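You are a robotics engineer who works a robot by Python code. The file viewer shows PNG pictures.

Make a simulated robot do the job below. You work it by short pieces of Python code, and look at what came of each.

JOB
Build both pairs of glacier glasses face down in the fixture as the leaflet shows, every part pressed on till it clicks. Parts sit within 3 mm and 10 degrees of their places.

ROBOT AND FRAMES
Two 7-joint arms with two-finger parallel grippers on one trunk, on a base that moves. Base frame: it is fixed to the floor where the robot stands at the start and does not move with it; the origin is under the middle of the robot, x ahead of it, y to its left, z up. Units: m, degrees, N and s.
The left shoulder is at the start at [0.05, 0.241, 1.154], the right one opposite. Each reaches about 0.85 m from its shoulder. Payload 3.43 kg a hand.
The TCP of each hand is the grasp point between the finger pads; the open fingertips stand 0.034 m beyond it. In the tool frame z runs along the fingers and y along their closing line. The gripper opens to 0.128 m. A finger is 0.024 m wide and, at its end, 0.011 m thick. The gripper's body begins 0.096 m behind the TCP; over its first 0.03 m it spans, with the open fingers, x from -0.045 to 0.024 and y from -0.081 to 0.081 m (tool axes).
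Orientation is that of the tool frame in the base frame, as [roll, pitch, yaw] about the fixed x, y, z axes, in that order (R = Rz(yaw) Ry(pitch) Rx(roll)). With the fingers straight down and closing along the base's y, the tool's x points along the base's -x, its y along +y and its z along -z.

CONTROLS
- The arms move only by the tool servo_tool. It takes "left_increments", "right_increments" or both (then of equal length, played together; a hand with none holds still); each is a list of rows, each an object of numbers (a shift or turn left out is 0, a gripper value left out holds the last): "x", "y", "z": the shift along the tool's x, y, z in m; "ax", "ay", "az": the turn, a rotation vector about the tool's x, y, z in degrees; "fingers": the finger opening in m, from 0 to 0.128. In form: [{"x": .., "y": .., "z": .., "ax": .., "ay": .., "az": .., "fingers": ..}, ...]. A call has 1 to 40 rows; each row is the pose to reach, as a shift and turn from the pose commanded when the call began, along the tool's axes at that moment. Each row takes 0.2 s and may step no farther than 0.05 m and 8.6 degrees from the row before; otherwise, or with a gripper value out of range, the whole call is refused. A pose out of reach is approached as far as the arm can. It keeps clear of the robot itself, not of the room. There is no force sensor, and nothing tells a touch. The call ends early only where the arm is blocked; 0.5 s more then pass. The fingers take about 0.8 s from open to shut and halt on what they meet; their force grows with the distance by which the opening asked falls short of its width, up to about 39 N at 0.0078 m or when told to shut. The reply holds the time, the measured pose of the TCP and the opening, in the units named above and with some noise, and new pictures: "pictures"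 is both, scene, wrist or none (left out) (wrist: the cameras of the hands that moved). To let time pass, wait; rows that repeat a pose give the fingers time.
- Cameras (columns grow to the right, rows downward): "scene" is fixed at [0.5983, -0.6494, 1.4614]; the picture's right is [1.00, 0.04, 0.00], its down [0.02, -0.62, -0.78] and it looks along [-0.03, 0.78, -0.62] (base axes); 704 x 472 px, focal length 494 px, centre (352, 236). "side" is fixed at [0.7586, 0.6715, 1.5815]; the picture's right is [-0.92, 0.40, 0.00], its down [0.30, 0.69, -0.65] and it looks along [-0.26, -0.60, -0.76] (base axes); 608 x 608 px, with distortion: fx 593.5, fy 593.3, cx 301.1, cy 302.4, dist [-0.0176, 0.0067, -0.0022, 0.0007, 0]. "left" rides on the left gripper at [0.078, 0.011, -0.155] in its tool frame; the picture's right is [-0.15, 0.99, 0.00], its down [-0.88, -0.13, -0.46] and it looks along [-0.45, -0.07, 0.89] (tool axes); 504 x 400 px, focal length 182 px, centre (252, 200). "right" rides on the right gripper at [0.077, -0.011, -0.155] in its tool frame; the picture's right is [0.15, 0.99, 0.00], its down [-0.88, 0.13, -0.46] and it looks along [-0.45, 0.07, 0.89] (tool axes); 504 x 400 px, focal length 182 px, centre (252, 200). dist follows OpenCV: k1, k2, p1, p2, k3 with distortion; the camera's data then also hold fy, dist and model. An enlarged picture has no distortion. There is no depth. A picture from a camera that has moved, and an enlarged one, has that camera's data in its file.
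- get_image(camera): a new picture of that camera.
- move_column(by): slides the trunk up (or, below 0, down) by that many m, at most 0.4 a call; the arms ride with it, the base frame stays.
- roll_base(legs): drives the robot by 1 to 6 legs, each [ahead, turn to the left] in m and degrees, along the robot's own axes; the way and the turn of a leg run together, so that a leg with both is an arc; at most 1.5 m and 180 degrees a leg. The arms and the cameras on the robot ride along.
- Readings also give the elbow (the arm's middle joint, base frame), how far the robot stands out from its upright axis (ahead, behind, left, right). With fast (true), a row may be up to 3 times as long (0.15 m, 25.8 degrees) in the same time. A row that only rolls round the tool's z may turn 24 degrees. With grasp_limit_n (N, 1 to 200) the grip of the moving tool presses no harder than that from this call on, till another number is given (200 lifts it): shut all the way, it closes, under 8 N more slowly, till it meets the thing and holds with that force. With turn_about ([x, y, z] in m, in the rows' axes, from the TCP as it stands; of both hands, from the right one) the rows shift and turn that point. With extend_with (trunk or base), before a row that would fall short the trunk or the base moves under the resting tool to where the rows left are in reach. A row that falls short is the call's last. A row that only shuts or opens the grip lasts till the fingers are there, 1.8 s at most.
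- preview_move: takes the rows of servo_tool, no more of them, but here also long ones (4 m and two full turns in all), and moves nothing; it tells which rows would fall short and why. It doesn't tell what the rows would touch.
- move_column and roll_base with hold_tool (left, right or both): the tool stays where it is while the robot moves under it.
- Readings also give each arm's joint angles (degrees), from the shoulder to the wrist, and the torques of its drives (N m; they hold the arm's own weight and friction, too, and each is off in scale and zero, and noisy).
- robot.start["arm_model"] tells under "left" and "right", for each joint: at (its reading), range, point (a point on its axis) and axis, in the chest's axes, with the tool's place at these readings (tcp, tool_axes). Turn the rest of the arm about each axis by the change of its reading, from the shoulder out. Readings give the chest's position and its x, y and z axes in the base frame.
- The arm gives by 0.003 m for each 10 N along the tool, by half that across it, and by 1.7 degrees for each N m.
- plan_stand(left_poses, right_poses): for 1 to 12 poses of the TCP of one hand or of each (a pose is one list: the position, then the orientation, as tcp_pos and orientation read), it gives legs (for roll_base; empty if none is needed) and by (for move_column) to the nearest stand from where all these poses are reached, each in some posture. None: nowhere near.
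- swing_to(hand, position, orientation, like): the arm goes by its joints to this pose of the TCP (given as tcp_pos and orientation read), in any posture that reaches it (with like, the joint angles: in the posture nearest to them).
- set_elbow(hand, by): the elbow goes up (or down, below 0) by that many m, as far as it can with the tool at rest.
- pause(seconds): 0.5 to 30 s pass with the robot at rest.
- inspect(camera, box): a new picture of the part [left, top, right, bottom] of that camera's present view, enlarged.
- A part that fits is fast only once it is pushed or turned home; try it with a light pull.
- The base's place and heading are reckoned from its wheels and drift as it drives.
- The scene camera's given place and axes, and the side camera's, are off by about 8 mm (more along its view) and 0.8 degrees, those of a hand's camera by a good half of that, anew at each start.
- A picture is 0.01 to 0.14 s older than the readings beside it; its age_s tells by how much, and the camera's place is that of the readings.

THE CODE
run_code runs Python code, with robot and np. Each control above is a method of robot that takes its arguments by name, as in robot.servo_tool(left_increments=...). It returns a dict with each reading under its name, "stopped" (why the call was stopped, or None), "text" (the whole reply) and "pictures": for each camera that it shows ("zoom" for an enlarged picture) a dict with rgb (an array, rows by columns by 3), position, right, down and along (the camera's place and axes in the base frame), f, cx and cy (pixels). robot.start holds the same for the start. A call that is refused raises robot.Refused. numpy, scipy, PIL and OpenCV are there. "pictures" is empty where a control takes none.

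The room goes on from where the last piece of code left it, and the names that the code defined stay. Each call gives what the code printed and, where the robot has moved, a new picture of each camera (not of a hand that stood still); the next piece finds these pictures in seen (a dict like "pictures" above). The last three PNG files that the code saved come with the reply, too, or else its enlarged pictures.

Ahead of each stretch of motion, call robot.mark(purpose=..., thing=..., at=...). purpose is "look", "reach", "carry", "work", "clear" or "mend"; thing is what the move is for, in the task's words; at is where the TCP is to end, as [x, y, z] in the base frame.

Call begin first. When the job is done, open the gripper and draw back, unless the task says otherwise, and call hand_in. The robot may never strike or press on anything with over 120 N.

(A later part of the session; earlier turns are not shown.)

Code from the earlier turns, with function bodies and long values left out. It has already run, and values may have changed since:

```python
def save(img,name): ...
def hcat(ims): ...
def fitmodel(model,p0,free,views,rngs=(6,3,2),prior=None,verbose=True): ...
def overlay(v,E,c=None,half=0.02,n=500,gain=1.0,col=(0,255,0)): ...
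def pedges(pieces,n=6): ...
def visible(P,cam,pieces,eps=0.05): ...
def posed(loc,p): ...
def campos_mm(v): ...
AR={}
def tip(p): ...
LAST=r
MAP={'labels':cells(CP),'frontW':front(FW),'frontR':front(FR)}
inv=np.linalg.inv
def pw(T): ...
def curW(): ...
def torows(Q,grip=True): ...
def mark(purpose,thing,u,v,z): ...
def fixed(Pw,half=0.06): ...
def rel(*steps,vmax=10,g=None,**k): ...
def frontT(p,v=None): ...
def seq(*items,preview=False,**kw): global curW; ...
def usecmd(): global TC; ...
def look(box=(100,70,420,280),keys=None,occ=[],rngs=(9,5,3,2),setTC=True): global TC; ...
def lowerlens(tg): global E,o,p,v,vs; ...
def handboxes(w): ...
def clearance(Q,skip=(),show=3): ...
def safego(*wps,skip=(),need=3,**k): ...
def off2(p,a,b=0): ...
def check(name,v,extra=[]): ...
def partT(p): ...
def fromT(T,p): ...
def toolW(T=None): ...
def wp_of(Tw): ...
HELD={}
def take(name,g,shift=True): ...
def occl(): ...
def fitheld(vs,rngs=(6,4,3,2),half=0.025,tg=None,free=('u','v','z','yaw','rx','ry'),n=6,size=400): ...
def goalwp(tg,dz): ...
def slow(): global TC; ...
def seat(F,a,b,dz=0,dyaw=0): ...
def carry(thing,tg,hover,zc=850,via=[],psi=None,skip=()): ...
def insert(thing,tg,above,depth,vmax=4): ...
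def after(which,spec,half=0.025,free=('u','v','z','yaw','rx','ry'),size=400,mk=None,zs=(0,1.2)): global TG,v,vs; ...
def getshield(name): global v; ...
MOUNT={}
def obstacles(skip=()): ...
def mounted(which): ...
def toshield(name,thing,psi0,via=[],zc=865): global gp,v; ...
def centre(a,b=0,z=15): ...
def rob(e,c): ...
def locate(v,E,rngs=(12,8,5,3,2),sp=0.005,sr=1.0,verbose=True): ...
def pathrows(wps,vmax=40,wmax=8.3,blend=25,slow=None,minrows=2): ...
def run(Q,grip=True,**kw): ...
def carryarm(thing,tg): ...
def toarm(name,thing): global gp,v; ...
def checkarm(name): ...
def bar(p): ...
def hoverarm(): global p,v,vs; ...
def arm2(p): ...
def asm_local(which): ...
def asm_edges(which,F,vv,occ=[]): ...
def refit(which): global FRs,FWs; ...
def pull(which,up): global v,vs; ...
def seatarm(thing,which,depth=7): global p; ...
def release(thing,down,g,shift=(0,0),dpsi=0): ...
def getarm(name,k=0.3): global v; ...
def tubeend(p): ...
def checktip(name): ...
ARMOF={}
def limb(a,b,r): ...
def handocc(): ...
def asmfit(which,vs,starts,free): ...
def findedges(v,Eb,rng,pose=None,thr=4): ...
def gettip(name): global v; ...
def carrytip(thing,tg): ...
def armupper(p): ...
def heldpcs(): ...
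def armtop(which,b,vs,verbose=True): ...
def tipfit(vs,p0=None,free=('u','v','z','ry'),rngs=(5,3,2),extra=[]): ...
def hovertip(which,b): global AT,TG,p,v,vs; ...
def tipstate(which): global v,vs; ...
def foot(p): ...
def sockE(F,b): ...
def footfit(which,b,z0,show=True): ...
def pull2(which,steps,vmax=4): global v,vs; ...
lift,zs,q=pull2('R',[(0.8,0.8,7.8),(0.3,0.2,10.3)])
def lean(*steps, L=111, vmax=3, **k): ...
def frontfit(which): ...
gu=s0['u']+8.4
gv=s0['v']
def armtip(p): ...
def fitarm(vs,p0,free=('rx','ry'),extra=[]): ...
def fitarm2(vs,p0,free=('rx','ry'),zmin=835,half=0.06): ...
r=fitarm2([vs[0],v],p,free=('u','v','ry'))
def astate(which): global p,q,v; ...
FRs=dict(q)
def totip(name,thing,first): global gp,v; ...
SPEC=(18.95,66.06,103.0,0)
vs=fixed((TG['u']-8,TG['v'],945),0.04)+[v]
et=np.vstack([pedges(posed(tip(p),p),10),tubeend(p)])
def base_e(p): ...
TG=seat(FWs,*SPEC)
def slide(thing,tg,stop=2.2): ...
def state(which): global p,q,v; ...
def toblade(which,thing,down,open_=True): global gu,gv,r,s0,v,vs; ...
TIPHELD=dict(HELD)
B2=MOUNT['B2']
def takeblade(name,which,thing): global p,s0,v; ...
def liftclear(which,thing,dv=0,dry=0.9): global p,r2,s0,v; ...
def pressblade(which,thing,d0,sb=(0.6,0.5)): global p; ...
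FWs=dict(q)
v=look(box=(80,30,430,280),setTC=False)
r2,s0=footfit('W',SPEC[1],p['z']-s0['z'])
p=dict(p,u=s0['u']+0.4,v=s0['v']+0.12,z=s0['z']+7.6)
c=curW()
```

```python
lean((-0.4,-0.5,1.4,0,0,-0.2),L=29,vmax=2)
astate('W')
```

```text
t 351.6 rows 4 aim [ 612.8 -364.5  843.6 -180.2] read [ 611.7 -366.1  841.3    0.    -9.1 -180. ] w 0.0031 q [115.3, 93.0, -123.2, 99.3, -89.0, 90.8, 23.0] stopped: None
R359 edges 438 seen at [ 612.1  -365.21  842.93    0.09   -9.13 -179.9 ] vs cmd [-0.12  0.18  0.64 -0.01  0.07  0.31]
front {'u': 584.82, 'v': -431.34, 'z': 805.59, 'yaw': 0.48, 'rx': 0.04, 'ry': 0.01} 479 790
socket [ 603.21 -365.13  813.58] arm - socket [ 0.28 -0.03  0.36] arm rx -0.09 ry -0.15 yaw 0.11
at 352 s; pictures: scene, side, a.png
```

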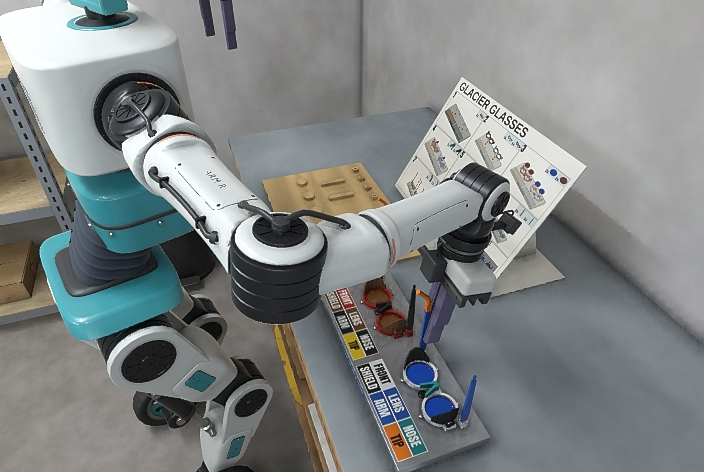

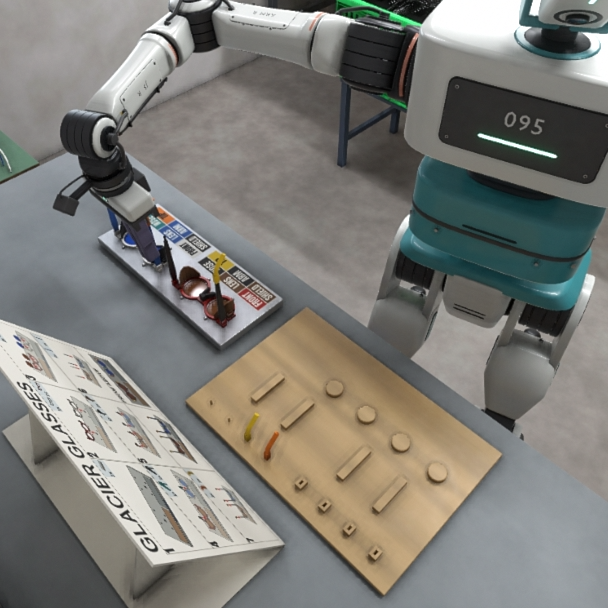

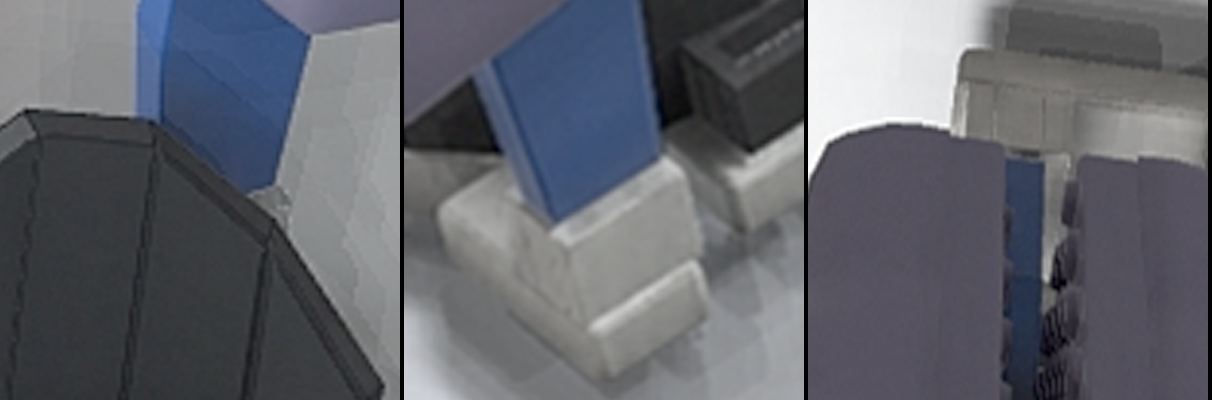

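```python
def setdown(which,thing,du,dv,dz,dps=0,drv=0):
    global FWs,FRs
    c=curW(); mark('clear',thing,c[0]+40,c[1],c[2]+25)
    w=dict(u=c[0]+du,v=c[1]+dv,psi=c[3]+dps,ru=c[4],rv=c[5]+drv)
    seq(([dict(w,z=c[2]+dz/2),dict(w,z=c[2]+dz)],dict(vmax=3,blend=0.5)),16)
setdown('W','blue arm',0.3,0.15,-2.5,-0.3)
astate('W'); FWs=dict(q); MAP['seatW']=frontT(FWs)
MOUNT['B2']=B2; MOUNT['O1']=(tip,TIPHELD['p'],'W',(18.95,66.06,103.0,0)); ARMOF['B2']='O1'
```

```text
t 353.1 rows 5 aim [ 613.1 -364.4  841.1 -180.5] read [ 613.7 -365.1  840.6    0.    -9.2  179.4] w 0.0161 q [114.9, 92.8, -123.4, 99.2, -88.9, 90.1, 23.5] stopped: None
R362 edges 337 seen at [ 613.49 -364.66  840.21   -0.13   -9.16  179.79] vs cmd [ 0.96  0.59  0.42 -0.23  0.04  0.3 ]
front {'u': 584.54, 'v': -430.25, 'z': 802.89, 'yaw': -0.08, 'rx': -0.09, 'ry': 0.04} 481 772
socket [ 603.58 -364.21  810.72] arm - socket [ 1.29 -0.24  0.51] arm rx 0.13 ry -0.12 yaw -0.23
at 353 s; pictures: scene, right, side, a.png
```

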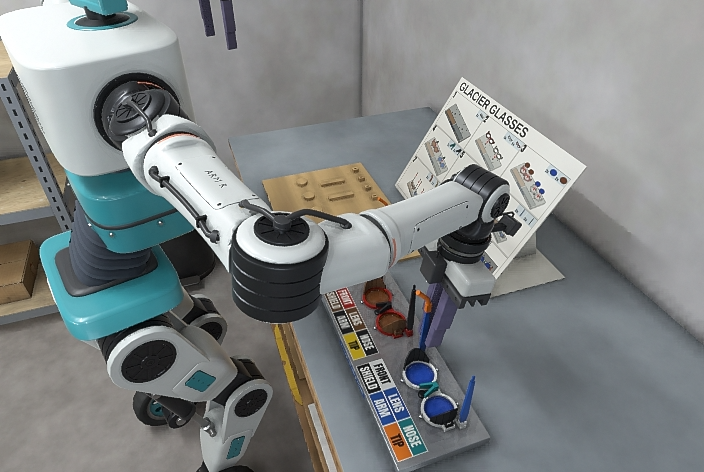

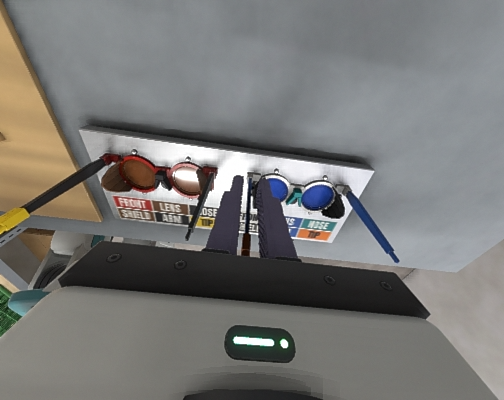

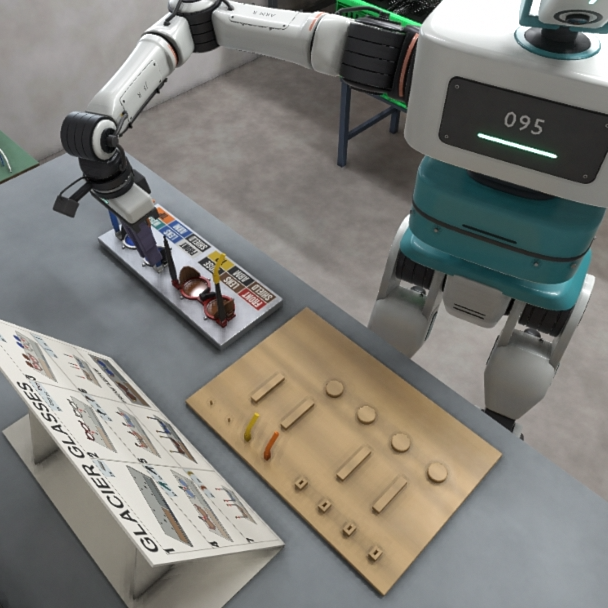

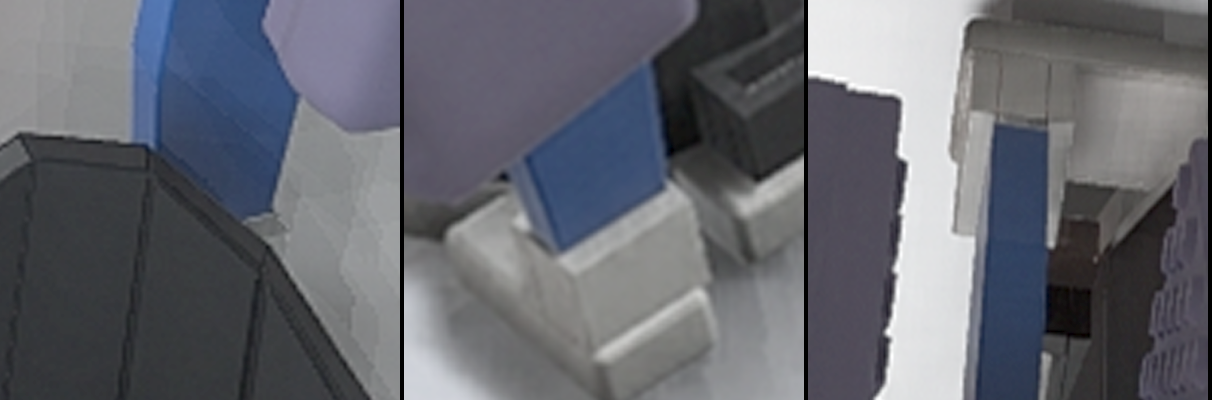

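```python
ok=totip('Y2','yellow tip',(45,30)); print(ok)
```

```text
clear [('Y2', (9.9, [712.0, -2.0, 843.0, -180.0])), ('mSH4', (13.6, [615.0, -365.0, 841.0, -181.0])), ('mK1', (20.3, [615.0, -365.0, 841.0, -181.0]))]
clear [('mB2', (5.1, [615.0, -365.0, 841.0, -181.0])), ('mO1', (6.9, [615.0, -365.0, 841.0, -181.0]))]
t 357.4 rows 19 aim [ 711.8   -2.   843.  -180. ] read [711.5  -2.1 844.5  -0.1  -0.3 179.9] w 0.0161 q [101.4, 36.0, -114.6, 88.8, -79.6, 72.7, 65.5] stopped: None
front R {'u': 584.47, 'v': -250.3, 'z': 802.84, 'yaw': 0.04, 'rx': 0.0, 'ry': 0.0} edges 368/499
front W {'u': 584.53, 'v': -430.29, 'z': 802.95, 'yaw': -0.1, 'rx': -0.08, 'ry': 0.06} edges 590/973
R367 edges 178 seen at [711.2   -2.49 843.73  -0.06  -0.31 179.97] vs cmd [-0.4  -0.37  0.33 -0.06 -0.31 -0.03]
{'u': 713.08, 'v': -1.94} n 232 med 0.52
shift 0.23 hand off [ 3.12 -0.55]
True
at 357 s; pictures: scene, right, side, a.png
```

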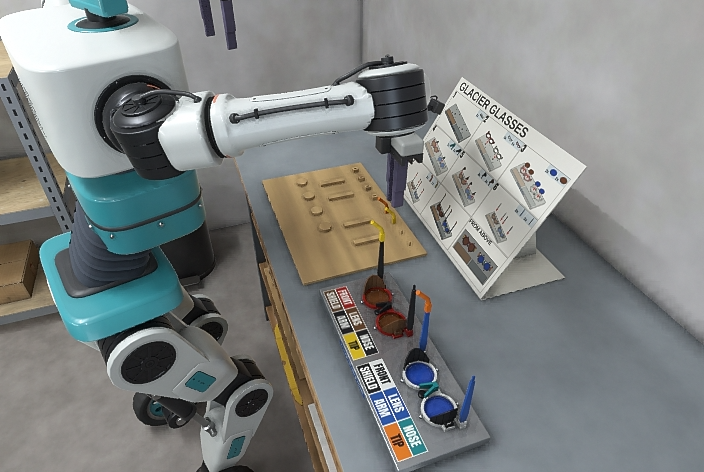

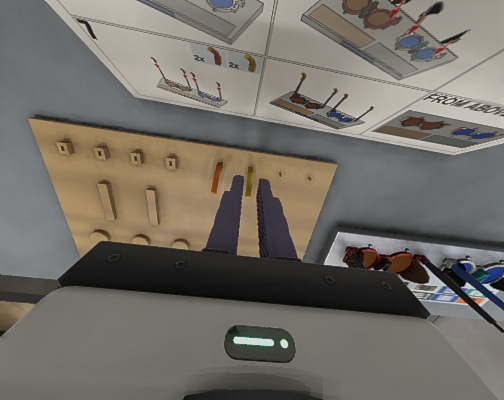

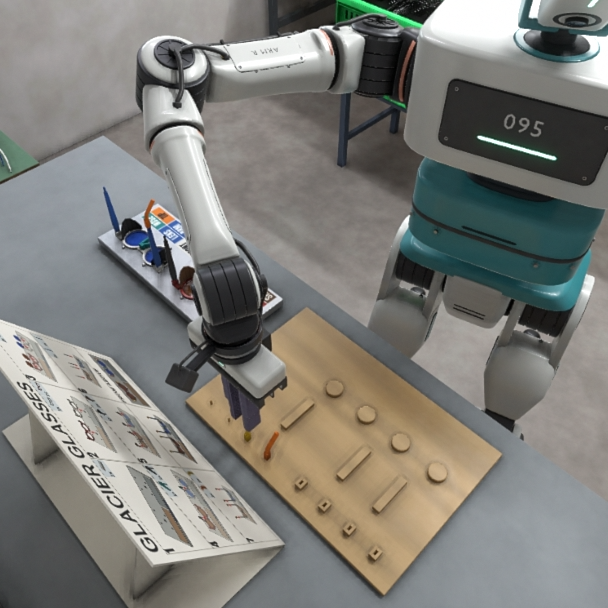

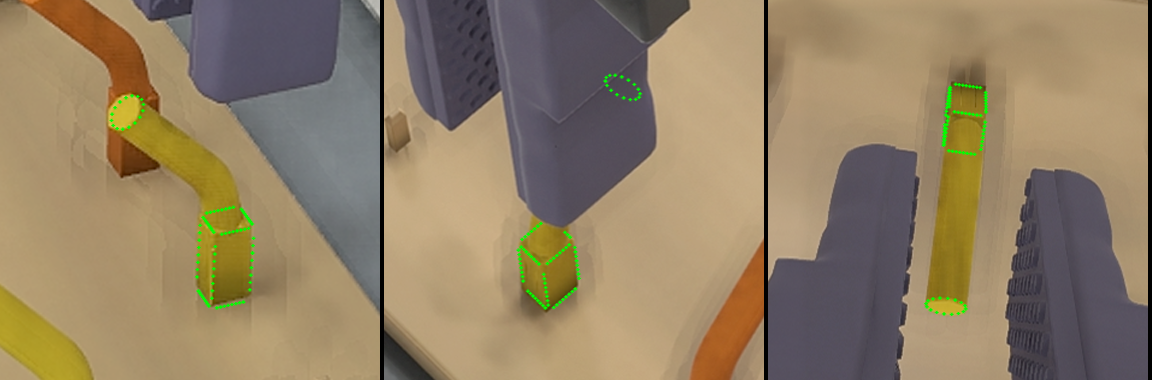

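```python
def fetchtip(name,arm_,which,b,thing):
    global SPEC,TG,v,vs,p,et
    gettip(name); ARMOF[name]=arm_
    assert 0.0055<LAST['right_gripper_width']<0.0072
    F=FWs if which=='W' else FRs; SPEC=(18.95,b,103.0,0); TG=seat(F,*SPEC)
    w=goalwp(TG,17); w0=goalwp(TG,0); mark('carry',thing,w0['u'],w0['v'],w0['z']); usecmd(); c=curW()
    safego(dict(z=c[2]+45,ru=c[4],rv=c[5],s=12),dict(u=695,v=c[1]-45,z=905),dict(u=668,v=w['v']+25,z=w['z']+20),dict(w,z=w['z']+18),w,blend=22,need=5)
    v=look(box=(80,30,430,280)); refit(which); F=FWs if which=='W' else FRs; TG=seat(F,*SPEC)
    vs=fixed((TG['u']-8,TG['v'],935),0.05)+[v]; p=fromT(toolW()@HELD['rel'],HELD['p'])
    print('tip - seat',np.round([p[k]-TG[k] for k in 'uvz'],2))
    for sl in(slice(0,10),slice(10,20)):
        q3=fitmodel(lambda p,vv:base_e(p)[sl],p,['u'],[v],rngs=(9,6),verbose=False); print('edge du %.2f'%(q3['u']-p['u']))
    AT=armtop(which,b,vs); AT0=dict(AR['B2'],**TG,rx=0,ry=0)
    et=np.vstack([pedges(posed(tip(p),p),10),tubeend(p)]); ims=[]
    for vv in vs:
        pcs=posed(armupper(AT0),AT0); e=pedges(pcs,8); e=e[visible(e[:,:3],campos_mm(vv),pcs)]
        ims.append(overlay(vv,np.vstack([e,et]),(TG['u']-8,TG['v'],935),0.04,520,1.6))
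    save(hcat(ims+[overlay(v,et,(p['u']+2,p['v'],p['z']+4),0.009,400,1.9)]),'a.png')
fetchtip('Y2','K1','R',-66.06,'yellow tip')
```

```text
t 359.3 rows 8 aim [ 711.8   -2.   794.7 -180. ] read [ 711.1   -3.7  795.     0.    -0.4 -179.8] w 0.0161 q [96.1, 34.7, -116.1, 86.8, -83.0, 67.9, 65.8] stopped: None
R369 edges 60 seen at [ 711.48   -2.38  794.94   -0.1    -0.49 -179.97] vs cmd [-0.38 -0.39  0.06 -0.11 -0.58  0.03]
grip 0 t 360.1 read [ 711.1   -3.9  794.8    0.    -0.4 -179.8] w 0.0065 None
clear [('mK1', (14.7, [602.0, -316.0, 931.0, -180.0])), ('O2', (20.8, [712.0, -2.0, 797.0, -180.0])), ('mO1', (32.4, [602.0, -316.0, 931.0, -180.0]))]
t 364.3 rows 19 aim [ 601.7 -316.4  931.1 -180. ] read [ 603.  -317.   932.     0.    -1.  -179.9] w 0.0065 q [121.1, 97.2, -109.5, 115.3, -87.9, 102.6, 35.3] stopped: None
R370 edges 544 seen at [ 602.71 -315.37  932.4     0.03   -0.91 -179.9 ] vs cmd [ 1.26  1.08  0.92  0.03 -0.43  0.06]
front R {'u': 584.51, 'v': -250.53, 'z': 802.93, 'yaw': 0.05, 'rx': -0.04, 'ry': 0.01} edges 595/972
tip - seat [ 0.95  1.2  18.31]
edge du 0.43
edge du 0.06
arm top [ 603.57 -316.33  905.94] vs front [0.05 0.24]
at 364 s; pictures: scene, right, side, a.png
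```

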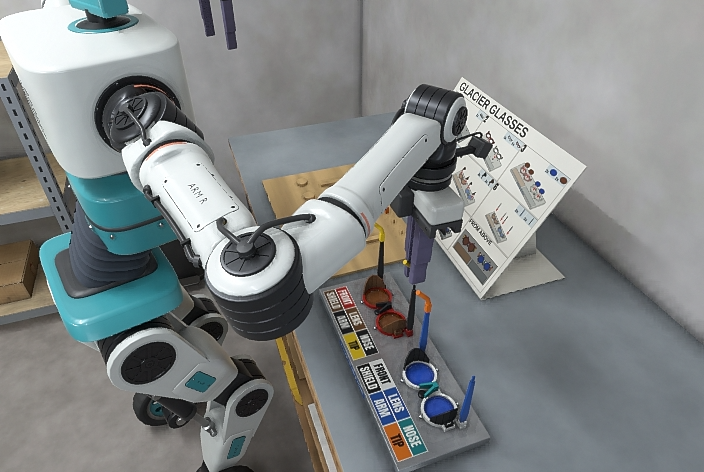

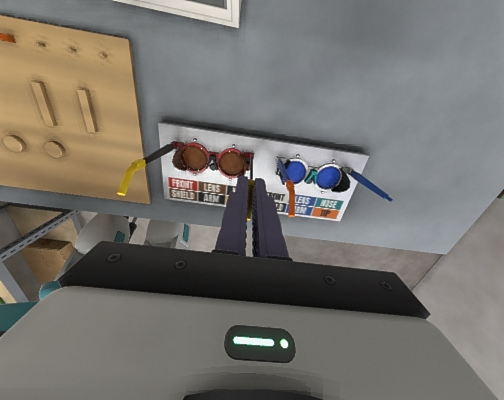

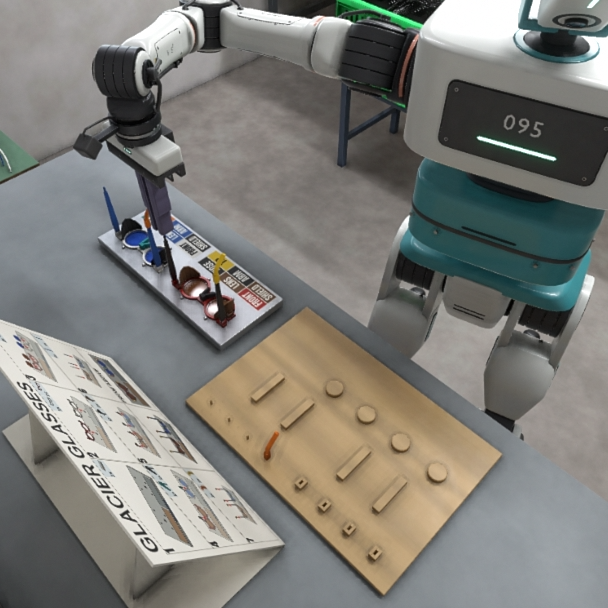

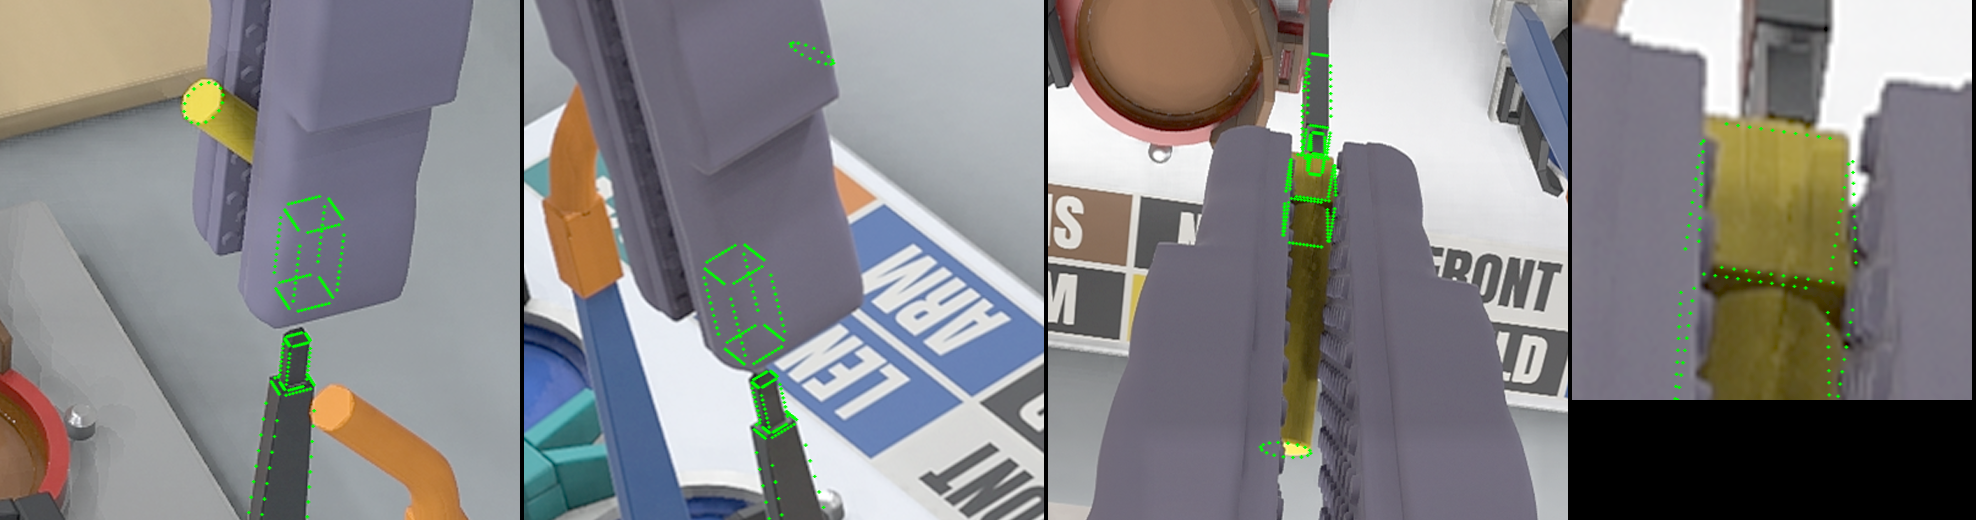

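```python
p=fromT(toolW()@HELD['rel'],HELD['p']); p=dict(p,u=p['u']+0.25); HELD['rel']=inv(toolW())@partT(p)
TG=dict(TG,v=TG['v']+0.1); SB=np.array([0.8,0.5,0])
slide('yellow tip',TG,2.2)
state('R')
```

```text
t 366.1 rows 7 aim [ 601.5 -316.5  916.3 -179.9] read [ 600.8 -315.9  918.9    0.    -0.6 -179.9] w 0.0065 q [119.6, 98.2, -110.3, 116.1, -89.3, 100.4, 35.0] stopped: None
R373 edges 539 seen at [ 601.   -316.27  918.86    0.02   -0.71 -179.86] vs cmd [ 0.35  0.7   2.58  0.02 -0.22  0.08]
front {'u': 584.63, 'v': -250.59, 'z': 803.34, 'yaw': -0.07, 'rx': 0.41, 'ry': 0.07} 570 928
socket [ 603.51 -316.73  810.8 ] tip - its place on the front [-0.59  1.13  4.76] arm tilt rx -0.28 ry -0.29 hand rx -0.02 ry 0.22 yaw 0.14
at 366 s; pictures: scene, right, side, a.png
```

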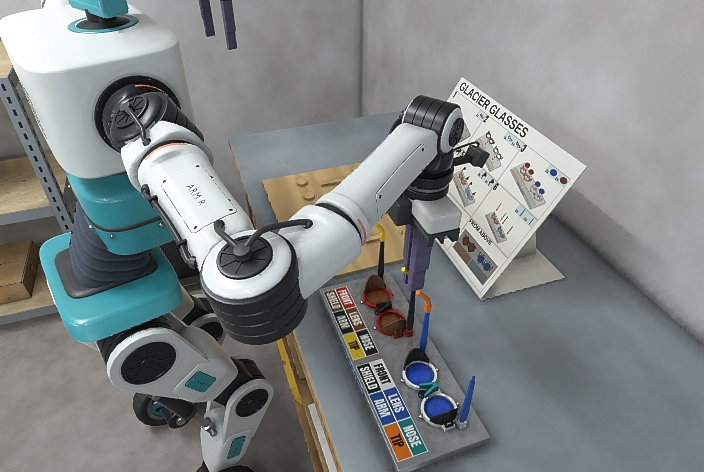

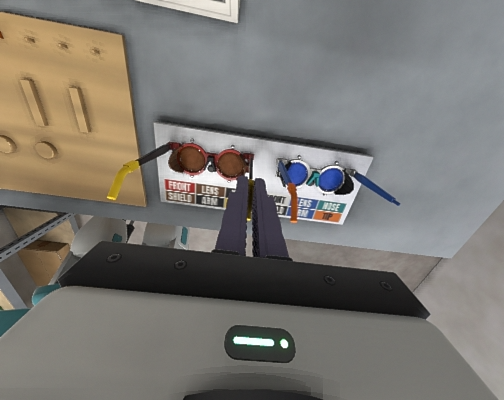

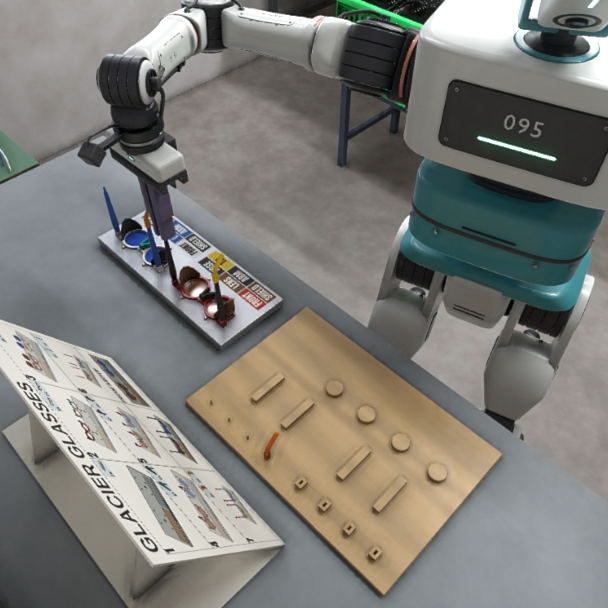

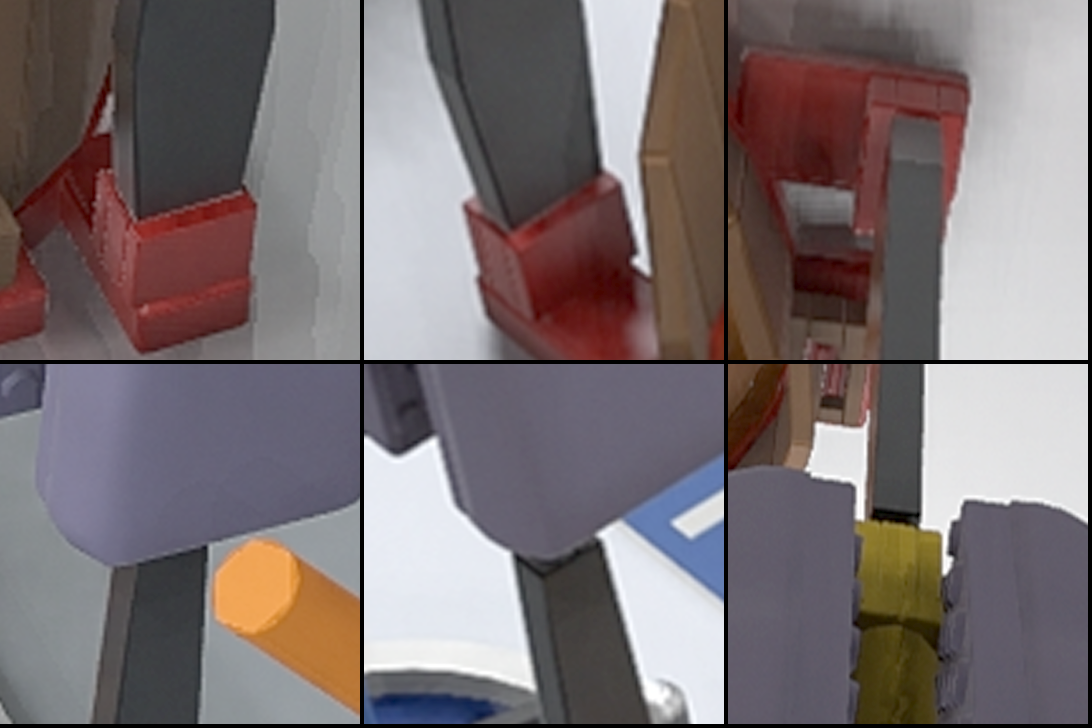

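```python
rel((0.6,-1.3,-1.0),(0.7,-2.0,-7.0),vmax=2,blend=0.5)
state('R')
```

```text
t 367.6 rows 7 aim [ 602.2 -318.5  909.3 -179.9] read [ 601.3 -318.6  912.5    0.    -0.5 -179.9] w 0.0065 q [118.9, 98.4, -110.6, 115.8, -89.9, 99.4, 34.5] stopped: None
R377 edges 522 seen at [ 602.27 -318.37  913.74    0.03   -0.62 -179.91] vs cmd [ 0.92  0.6   4.46  0.03 -0.14  0.04]
front {'u': 584.62, 'v': -250.64, 'z': 803.76, 'yaw': -0.06, 'rx': 0.83, 'ry': 0.35} 586 923
socket [ 603.55 -316.83  810.64] tip - its place on the front [ 0.19 -0.17 -0.18] arm tilt rx 0.93 ry 0.46 hand rx -0.03 ry 0.14 yaw 0.09
at 368 s; pictures: scene, right, side, a.png
```

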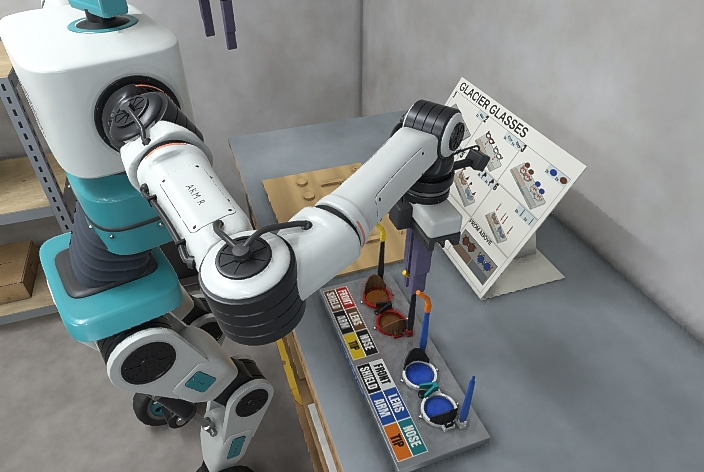

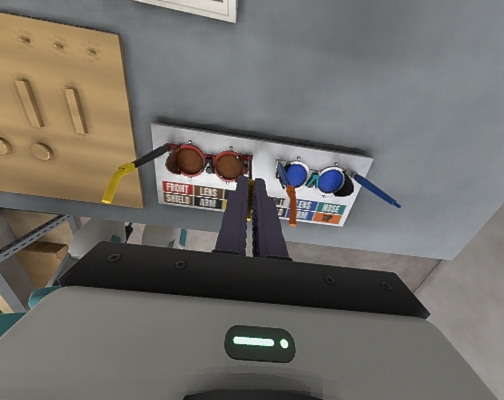

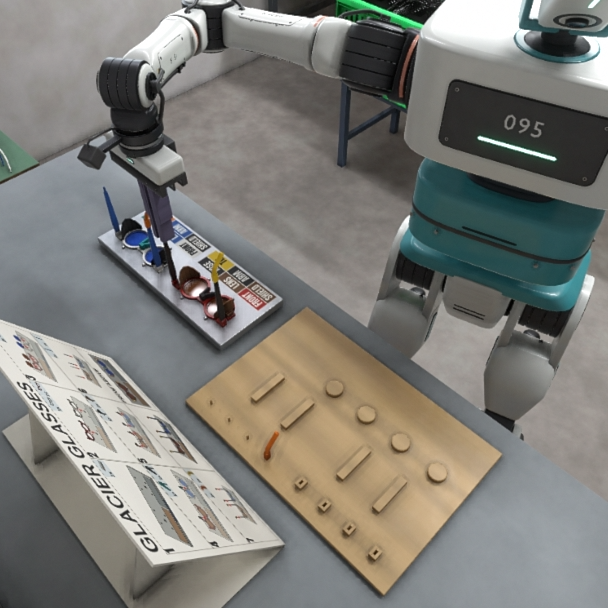

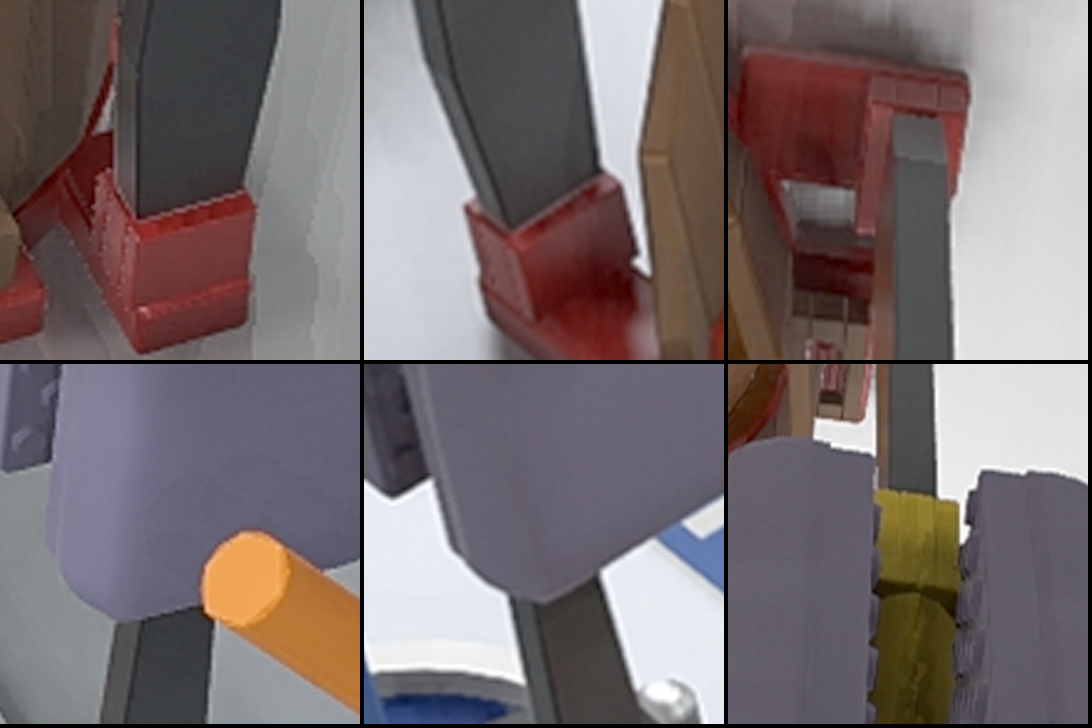

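```python
rel((-0.3,-0.1,-3.0),vmax=2)
state('R')
```

```text
t 368.6 rows 5 aim [ 601.9 -318.6  906.3 -179.9] read [ 603.8 -317.3  912.3    0.2   -0.3 -179.9] w 0.0065 q [118.7, 98.4, -110.6, 115.9, -90.0, 99.1, 34.5] stopped: None
R381 edges 518 seen at [ 602.75 -317.97  913.47    0.09   -0.39 -179.91] vs cmd [1.7  1.11 7.19 0.09 0.09 0.04]
front {'u': 584.64, 'v': -250.64, 'z': 803.8, 'yaw': -0.04, 'rx': 0.84, 'ry': 0.56} 595 919
socket [ 603.62 -316.82  810.59] tip - its place on the front [ 0.29  0.24 -0.4 ] arm tilt rx 0.69 ry 0.74 hand rx -0.09 ry -0.09 yaw 0.09
at 369 s; pictures: scene, side, a.png
```

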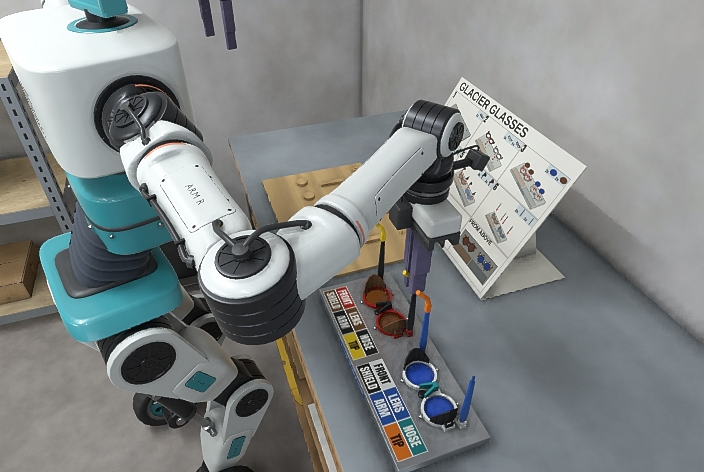

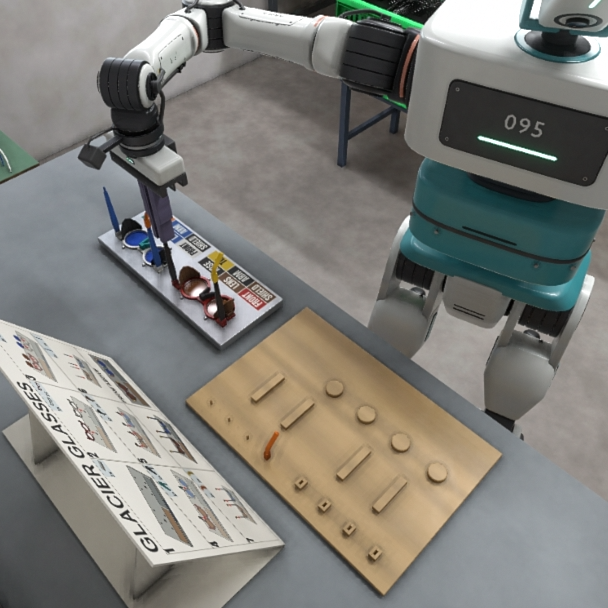

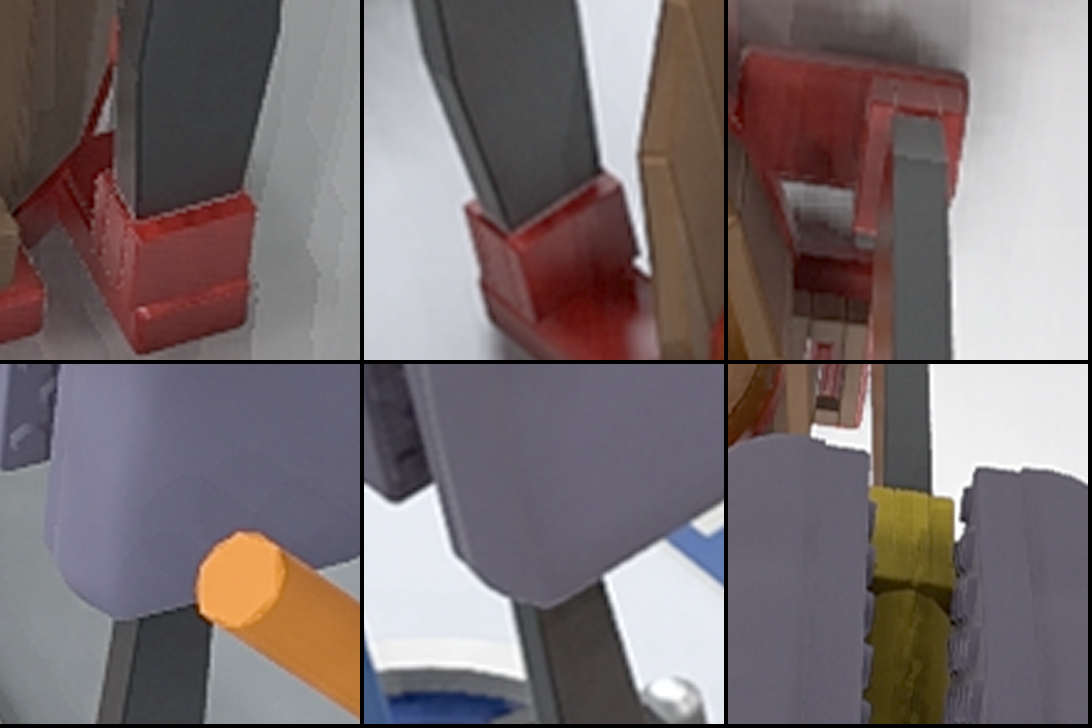

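```python
c=curW(); mark('clear','yellow tip',c[0]+0.35,c[1]+1.4,c[2]+7)
seq(([(0.35,1.4,7.0)],dict(vmax=3)),16)
state('R')
```

```text
t 370.5 rows 7 aim [ 602.2 -317.2  913.3 -179.9] read [ 602.1 -319.3  912.7    0.    -0.9 -179.9] w 0.0163 q [118.5, 98.2, -110.3, 115.8, -89.5, 99.6, 34.8] stopped: None
R385 edges 505 seen at [ 601.28 -316.96  914.3     0.13   -0.72 -179.82] vs cmd [-0.12  0.72  1.02  0.13 -0.23  0.13]
front {'u': 584.76, 'v': -251.02, 'z': 802.94, 'yaw': -0.13, 'rx': -0.03, 'ry': -0.02} 577 918
socket [ 603.56 -317.12  810.94] tip - its place on the front [-0.22  0.09  0.07] arm tilt rx -0.09 ry -0.15 hand rx -0.13 ry 0.23 yaw 0.19
at 371 s; pictures: scene, right, side, a.png
```

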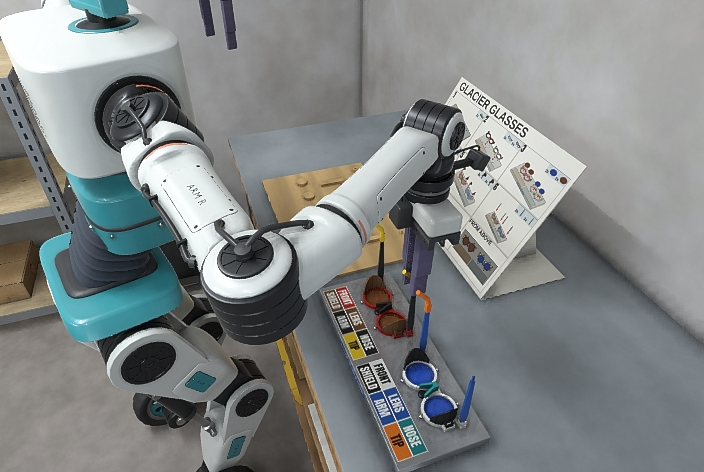

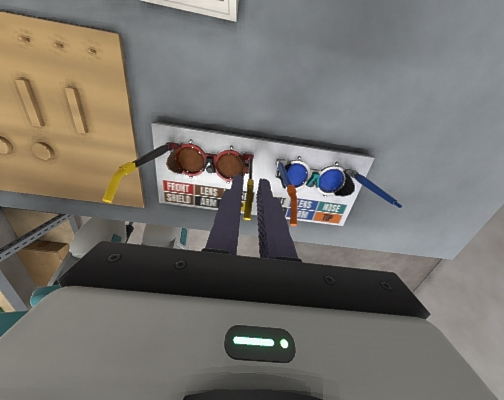

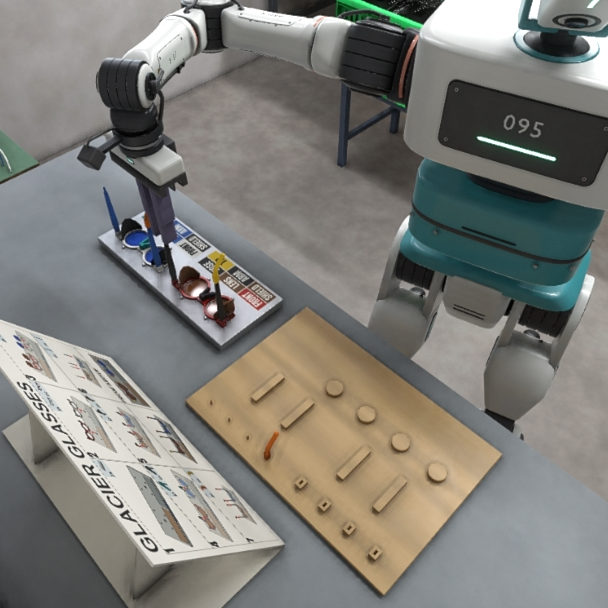

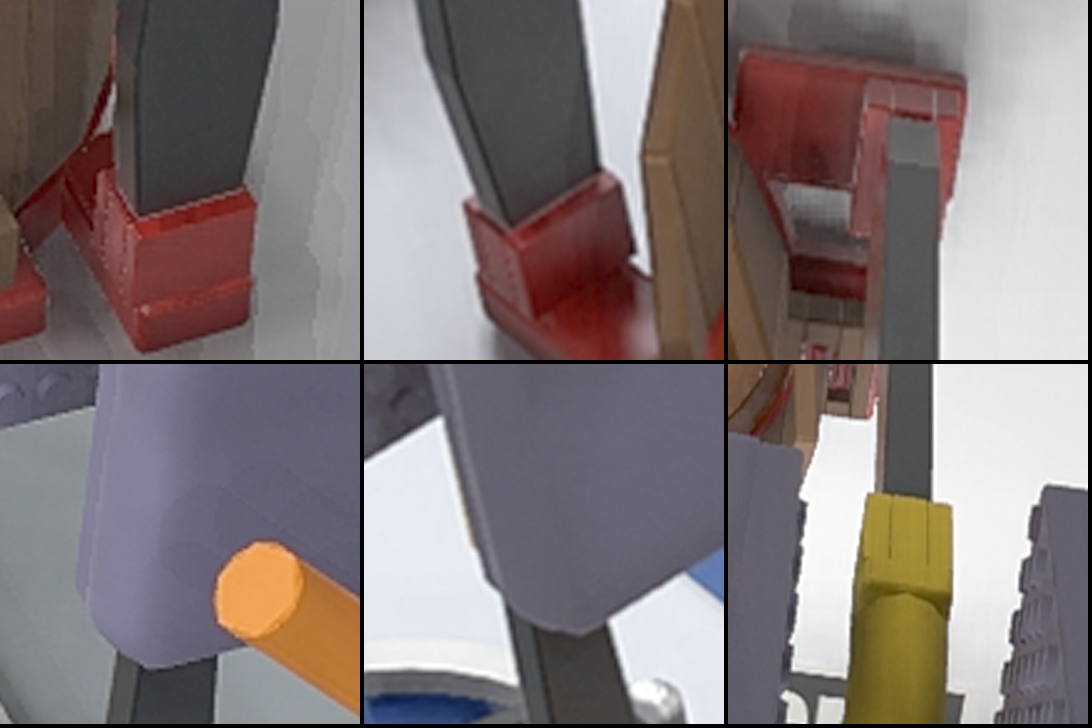

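```python
FRs=dict(q); MAP['seatR']=frontT(FRs); TIPHELD=dict(HELD); K1=MOUNT['K1']
def toblade2(which,thing):
    global v,vs,r,s0,gu,gv
    F=FWs if which=='W' else FRs; s0=seat(F,18.95,SPEC[1],7.95); gu=s0['u']+8.4; gv=s0['v']-0.3
    mark('reach',thing,gu,gv,840); usecmd(); ps=-180+F['yaw']
    Q=pathrows([dict(u=gu,v=gv,z=872,psi=ps,ru=0,rv=-6.5,g=17),dict(u=gu,v=gv,z=848,psi=ps,ru=0,rv=-8,s=12),dict(u=gu,v=gv,z=840,psi=ps,ru=0,rv=-8,s=4)],vmax=12,blend=8)
    print(robot.preview_move(right_increments=torows(Q,True))['text'])
    if clearance(Q,skip=[HELD['name'],ARMOF[HELD['name']]])<4: raise RuntimeError('close')
    run(Q,True)
    v=look(box=(80,30,430,280)); refit(which); F=FWs if which=='W' else FRs; s0=seat(F,18.95,SPEC[1],7.95)
    vs=fixed((s0['u'],s0['v'],870),0.075)+[v]
    r=fitarm2([vs[0],v],dict(s0,rx=0,ry=0,z=s0['z']+0.5),free=('z','rx','ry'))
toblade2('R','black arm')
```

```text
every row is in reach
clear [('mSH1', (11.2, [612.0, -317.0, 840.0, -180.0])), ('mO1', (16.4, [612.0, -317.0, 858.0, -180.0])), ('mB2', (17.8, [612.0, -317.0, 843.0, -180.0]))]
t 372.8 rows 10 aim [ 612.  -317.4  840.  -180.1] read [ 611.9 -316.7  842.2   -0.1   -8.  -179.9] w 0.0163 q [108.7, 89.8, -117.4, 105.7, -88.0, 88.3, 32.0] stopped: None
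R389 edges 524 seen at [ 612.52 -316.37  841.18   -0.03   -7.99 -179.87] vs cmd [ 0.75  1.15  0.78 -0.03  0.01  0.26]
front R {'u': 584.77, 'v': -251.07, 'z': 802.95, 'yaw': -0.14, 'rx': 0.03, 'ry': 0.04} edges 564/884
{'u': 603.56, 'v': -317.18, 'z': 810.85, 'rx': -0.1, 'ry': -0.1} 183
{'u': 603.56, 'v': -317.18, 'z': 810.82, 'rx': -0.1, 'ry': -0.09} 183
{'u': 603.56, 'v': -317.18, 'z': 810.87, 'rx': -0.1, 'ry': -0.1} 182
block corner, blade edge, blade centre in tool [[-14.32   0.59 -29.35]
 [-13.72   0.71  41.32]
 [ -8.18   0.74  40.53]]
at 373 s; pictures: scene, right, side, a.png
```

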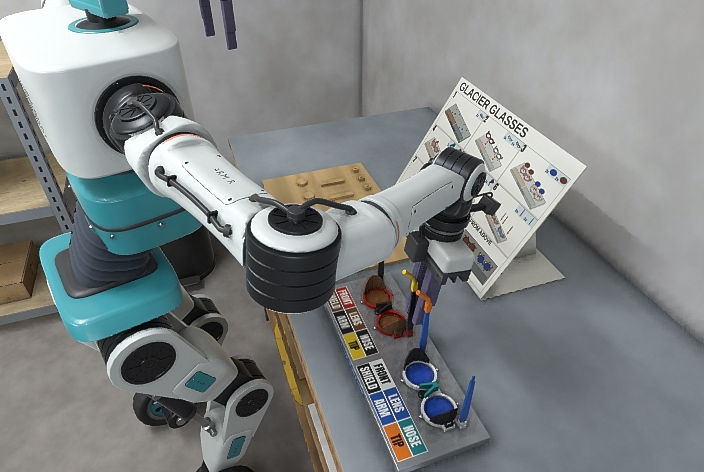

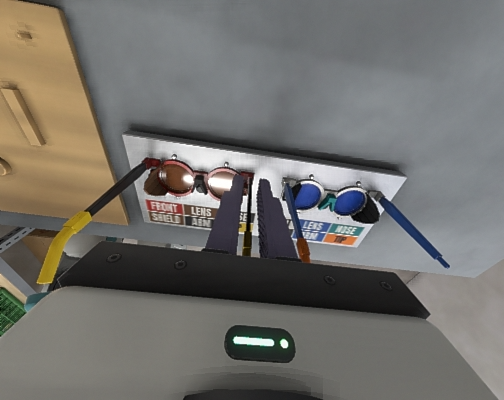

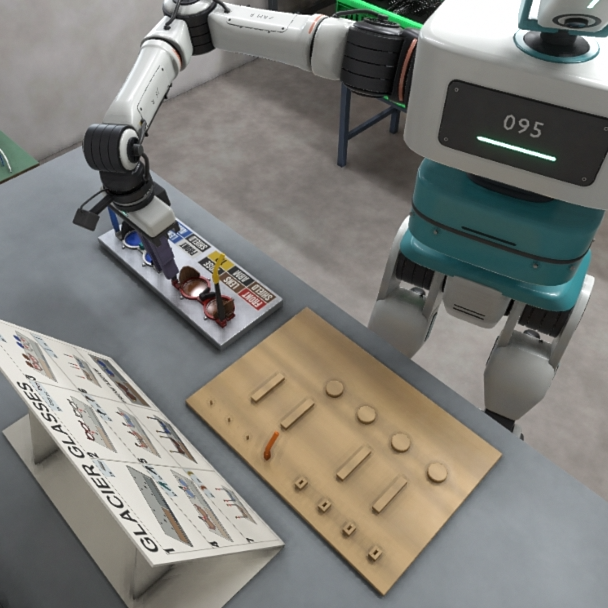

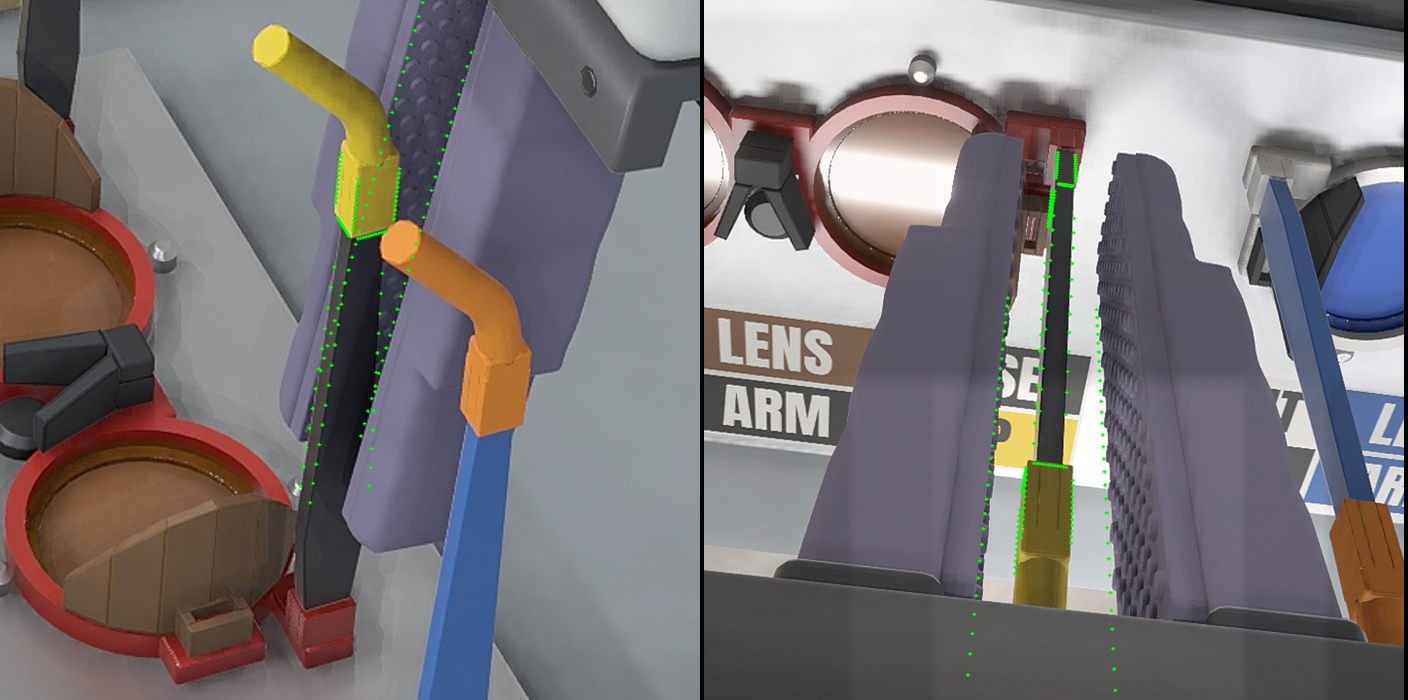

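```python
MOUNT['Y2']=(tip,TIPHELD['p'],'R',(18.95,-66.06,103.0,0)); ARMOF['K1']='Y2'
r=dict(r,z=810.9); takeblade('K1','R','black arm')
c=curW(); mark('work','black arm',c[0]+0.4,c[1],c[2]+2.2)
lean((0.4,0,2.3,0,0,-0.3),L=29,vmax=2)
astate('R')
```

```text
grip 0 t 373.6 read [ 611.3 -316.8  841.3    0.    -8.  -179.9] w 0.003 None
t 374.6 rows 4 aim [ 612.9 -316.4  843.5 -180.2] read [ 612.9 -317.6  843.5   -0.1   -8.   179.6] w 0.003 q [108.8, 90.1, -117.1, 105.9, -87.9, 88.8, 32.4] stopped: None
R392 edges 451 seen at [ 611.49 -316.93  843.59   -0.02   -7.85  179.72] vs cmd [-0.67  0.6   0.89 -0.02  0.15  0.15]
front {'u': 585.53, 'v': -250.84, 'z': 802.97, 'yaw': -0.53, 'rx': -0.01, 'ry': -0.05} 584 908
socket [ 603.86 -317.07  810.95] arm - socket [-1.25  0.2   2.28] arm rx 0.02 ry -0.24 yaw -0.28
at 375 s; pictures: scene, right, side, a.png
```

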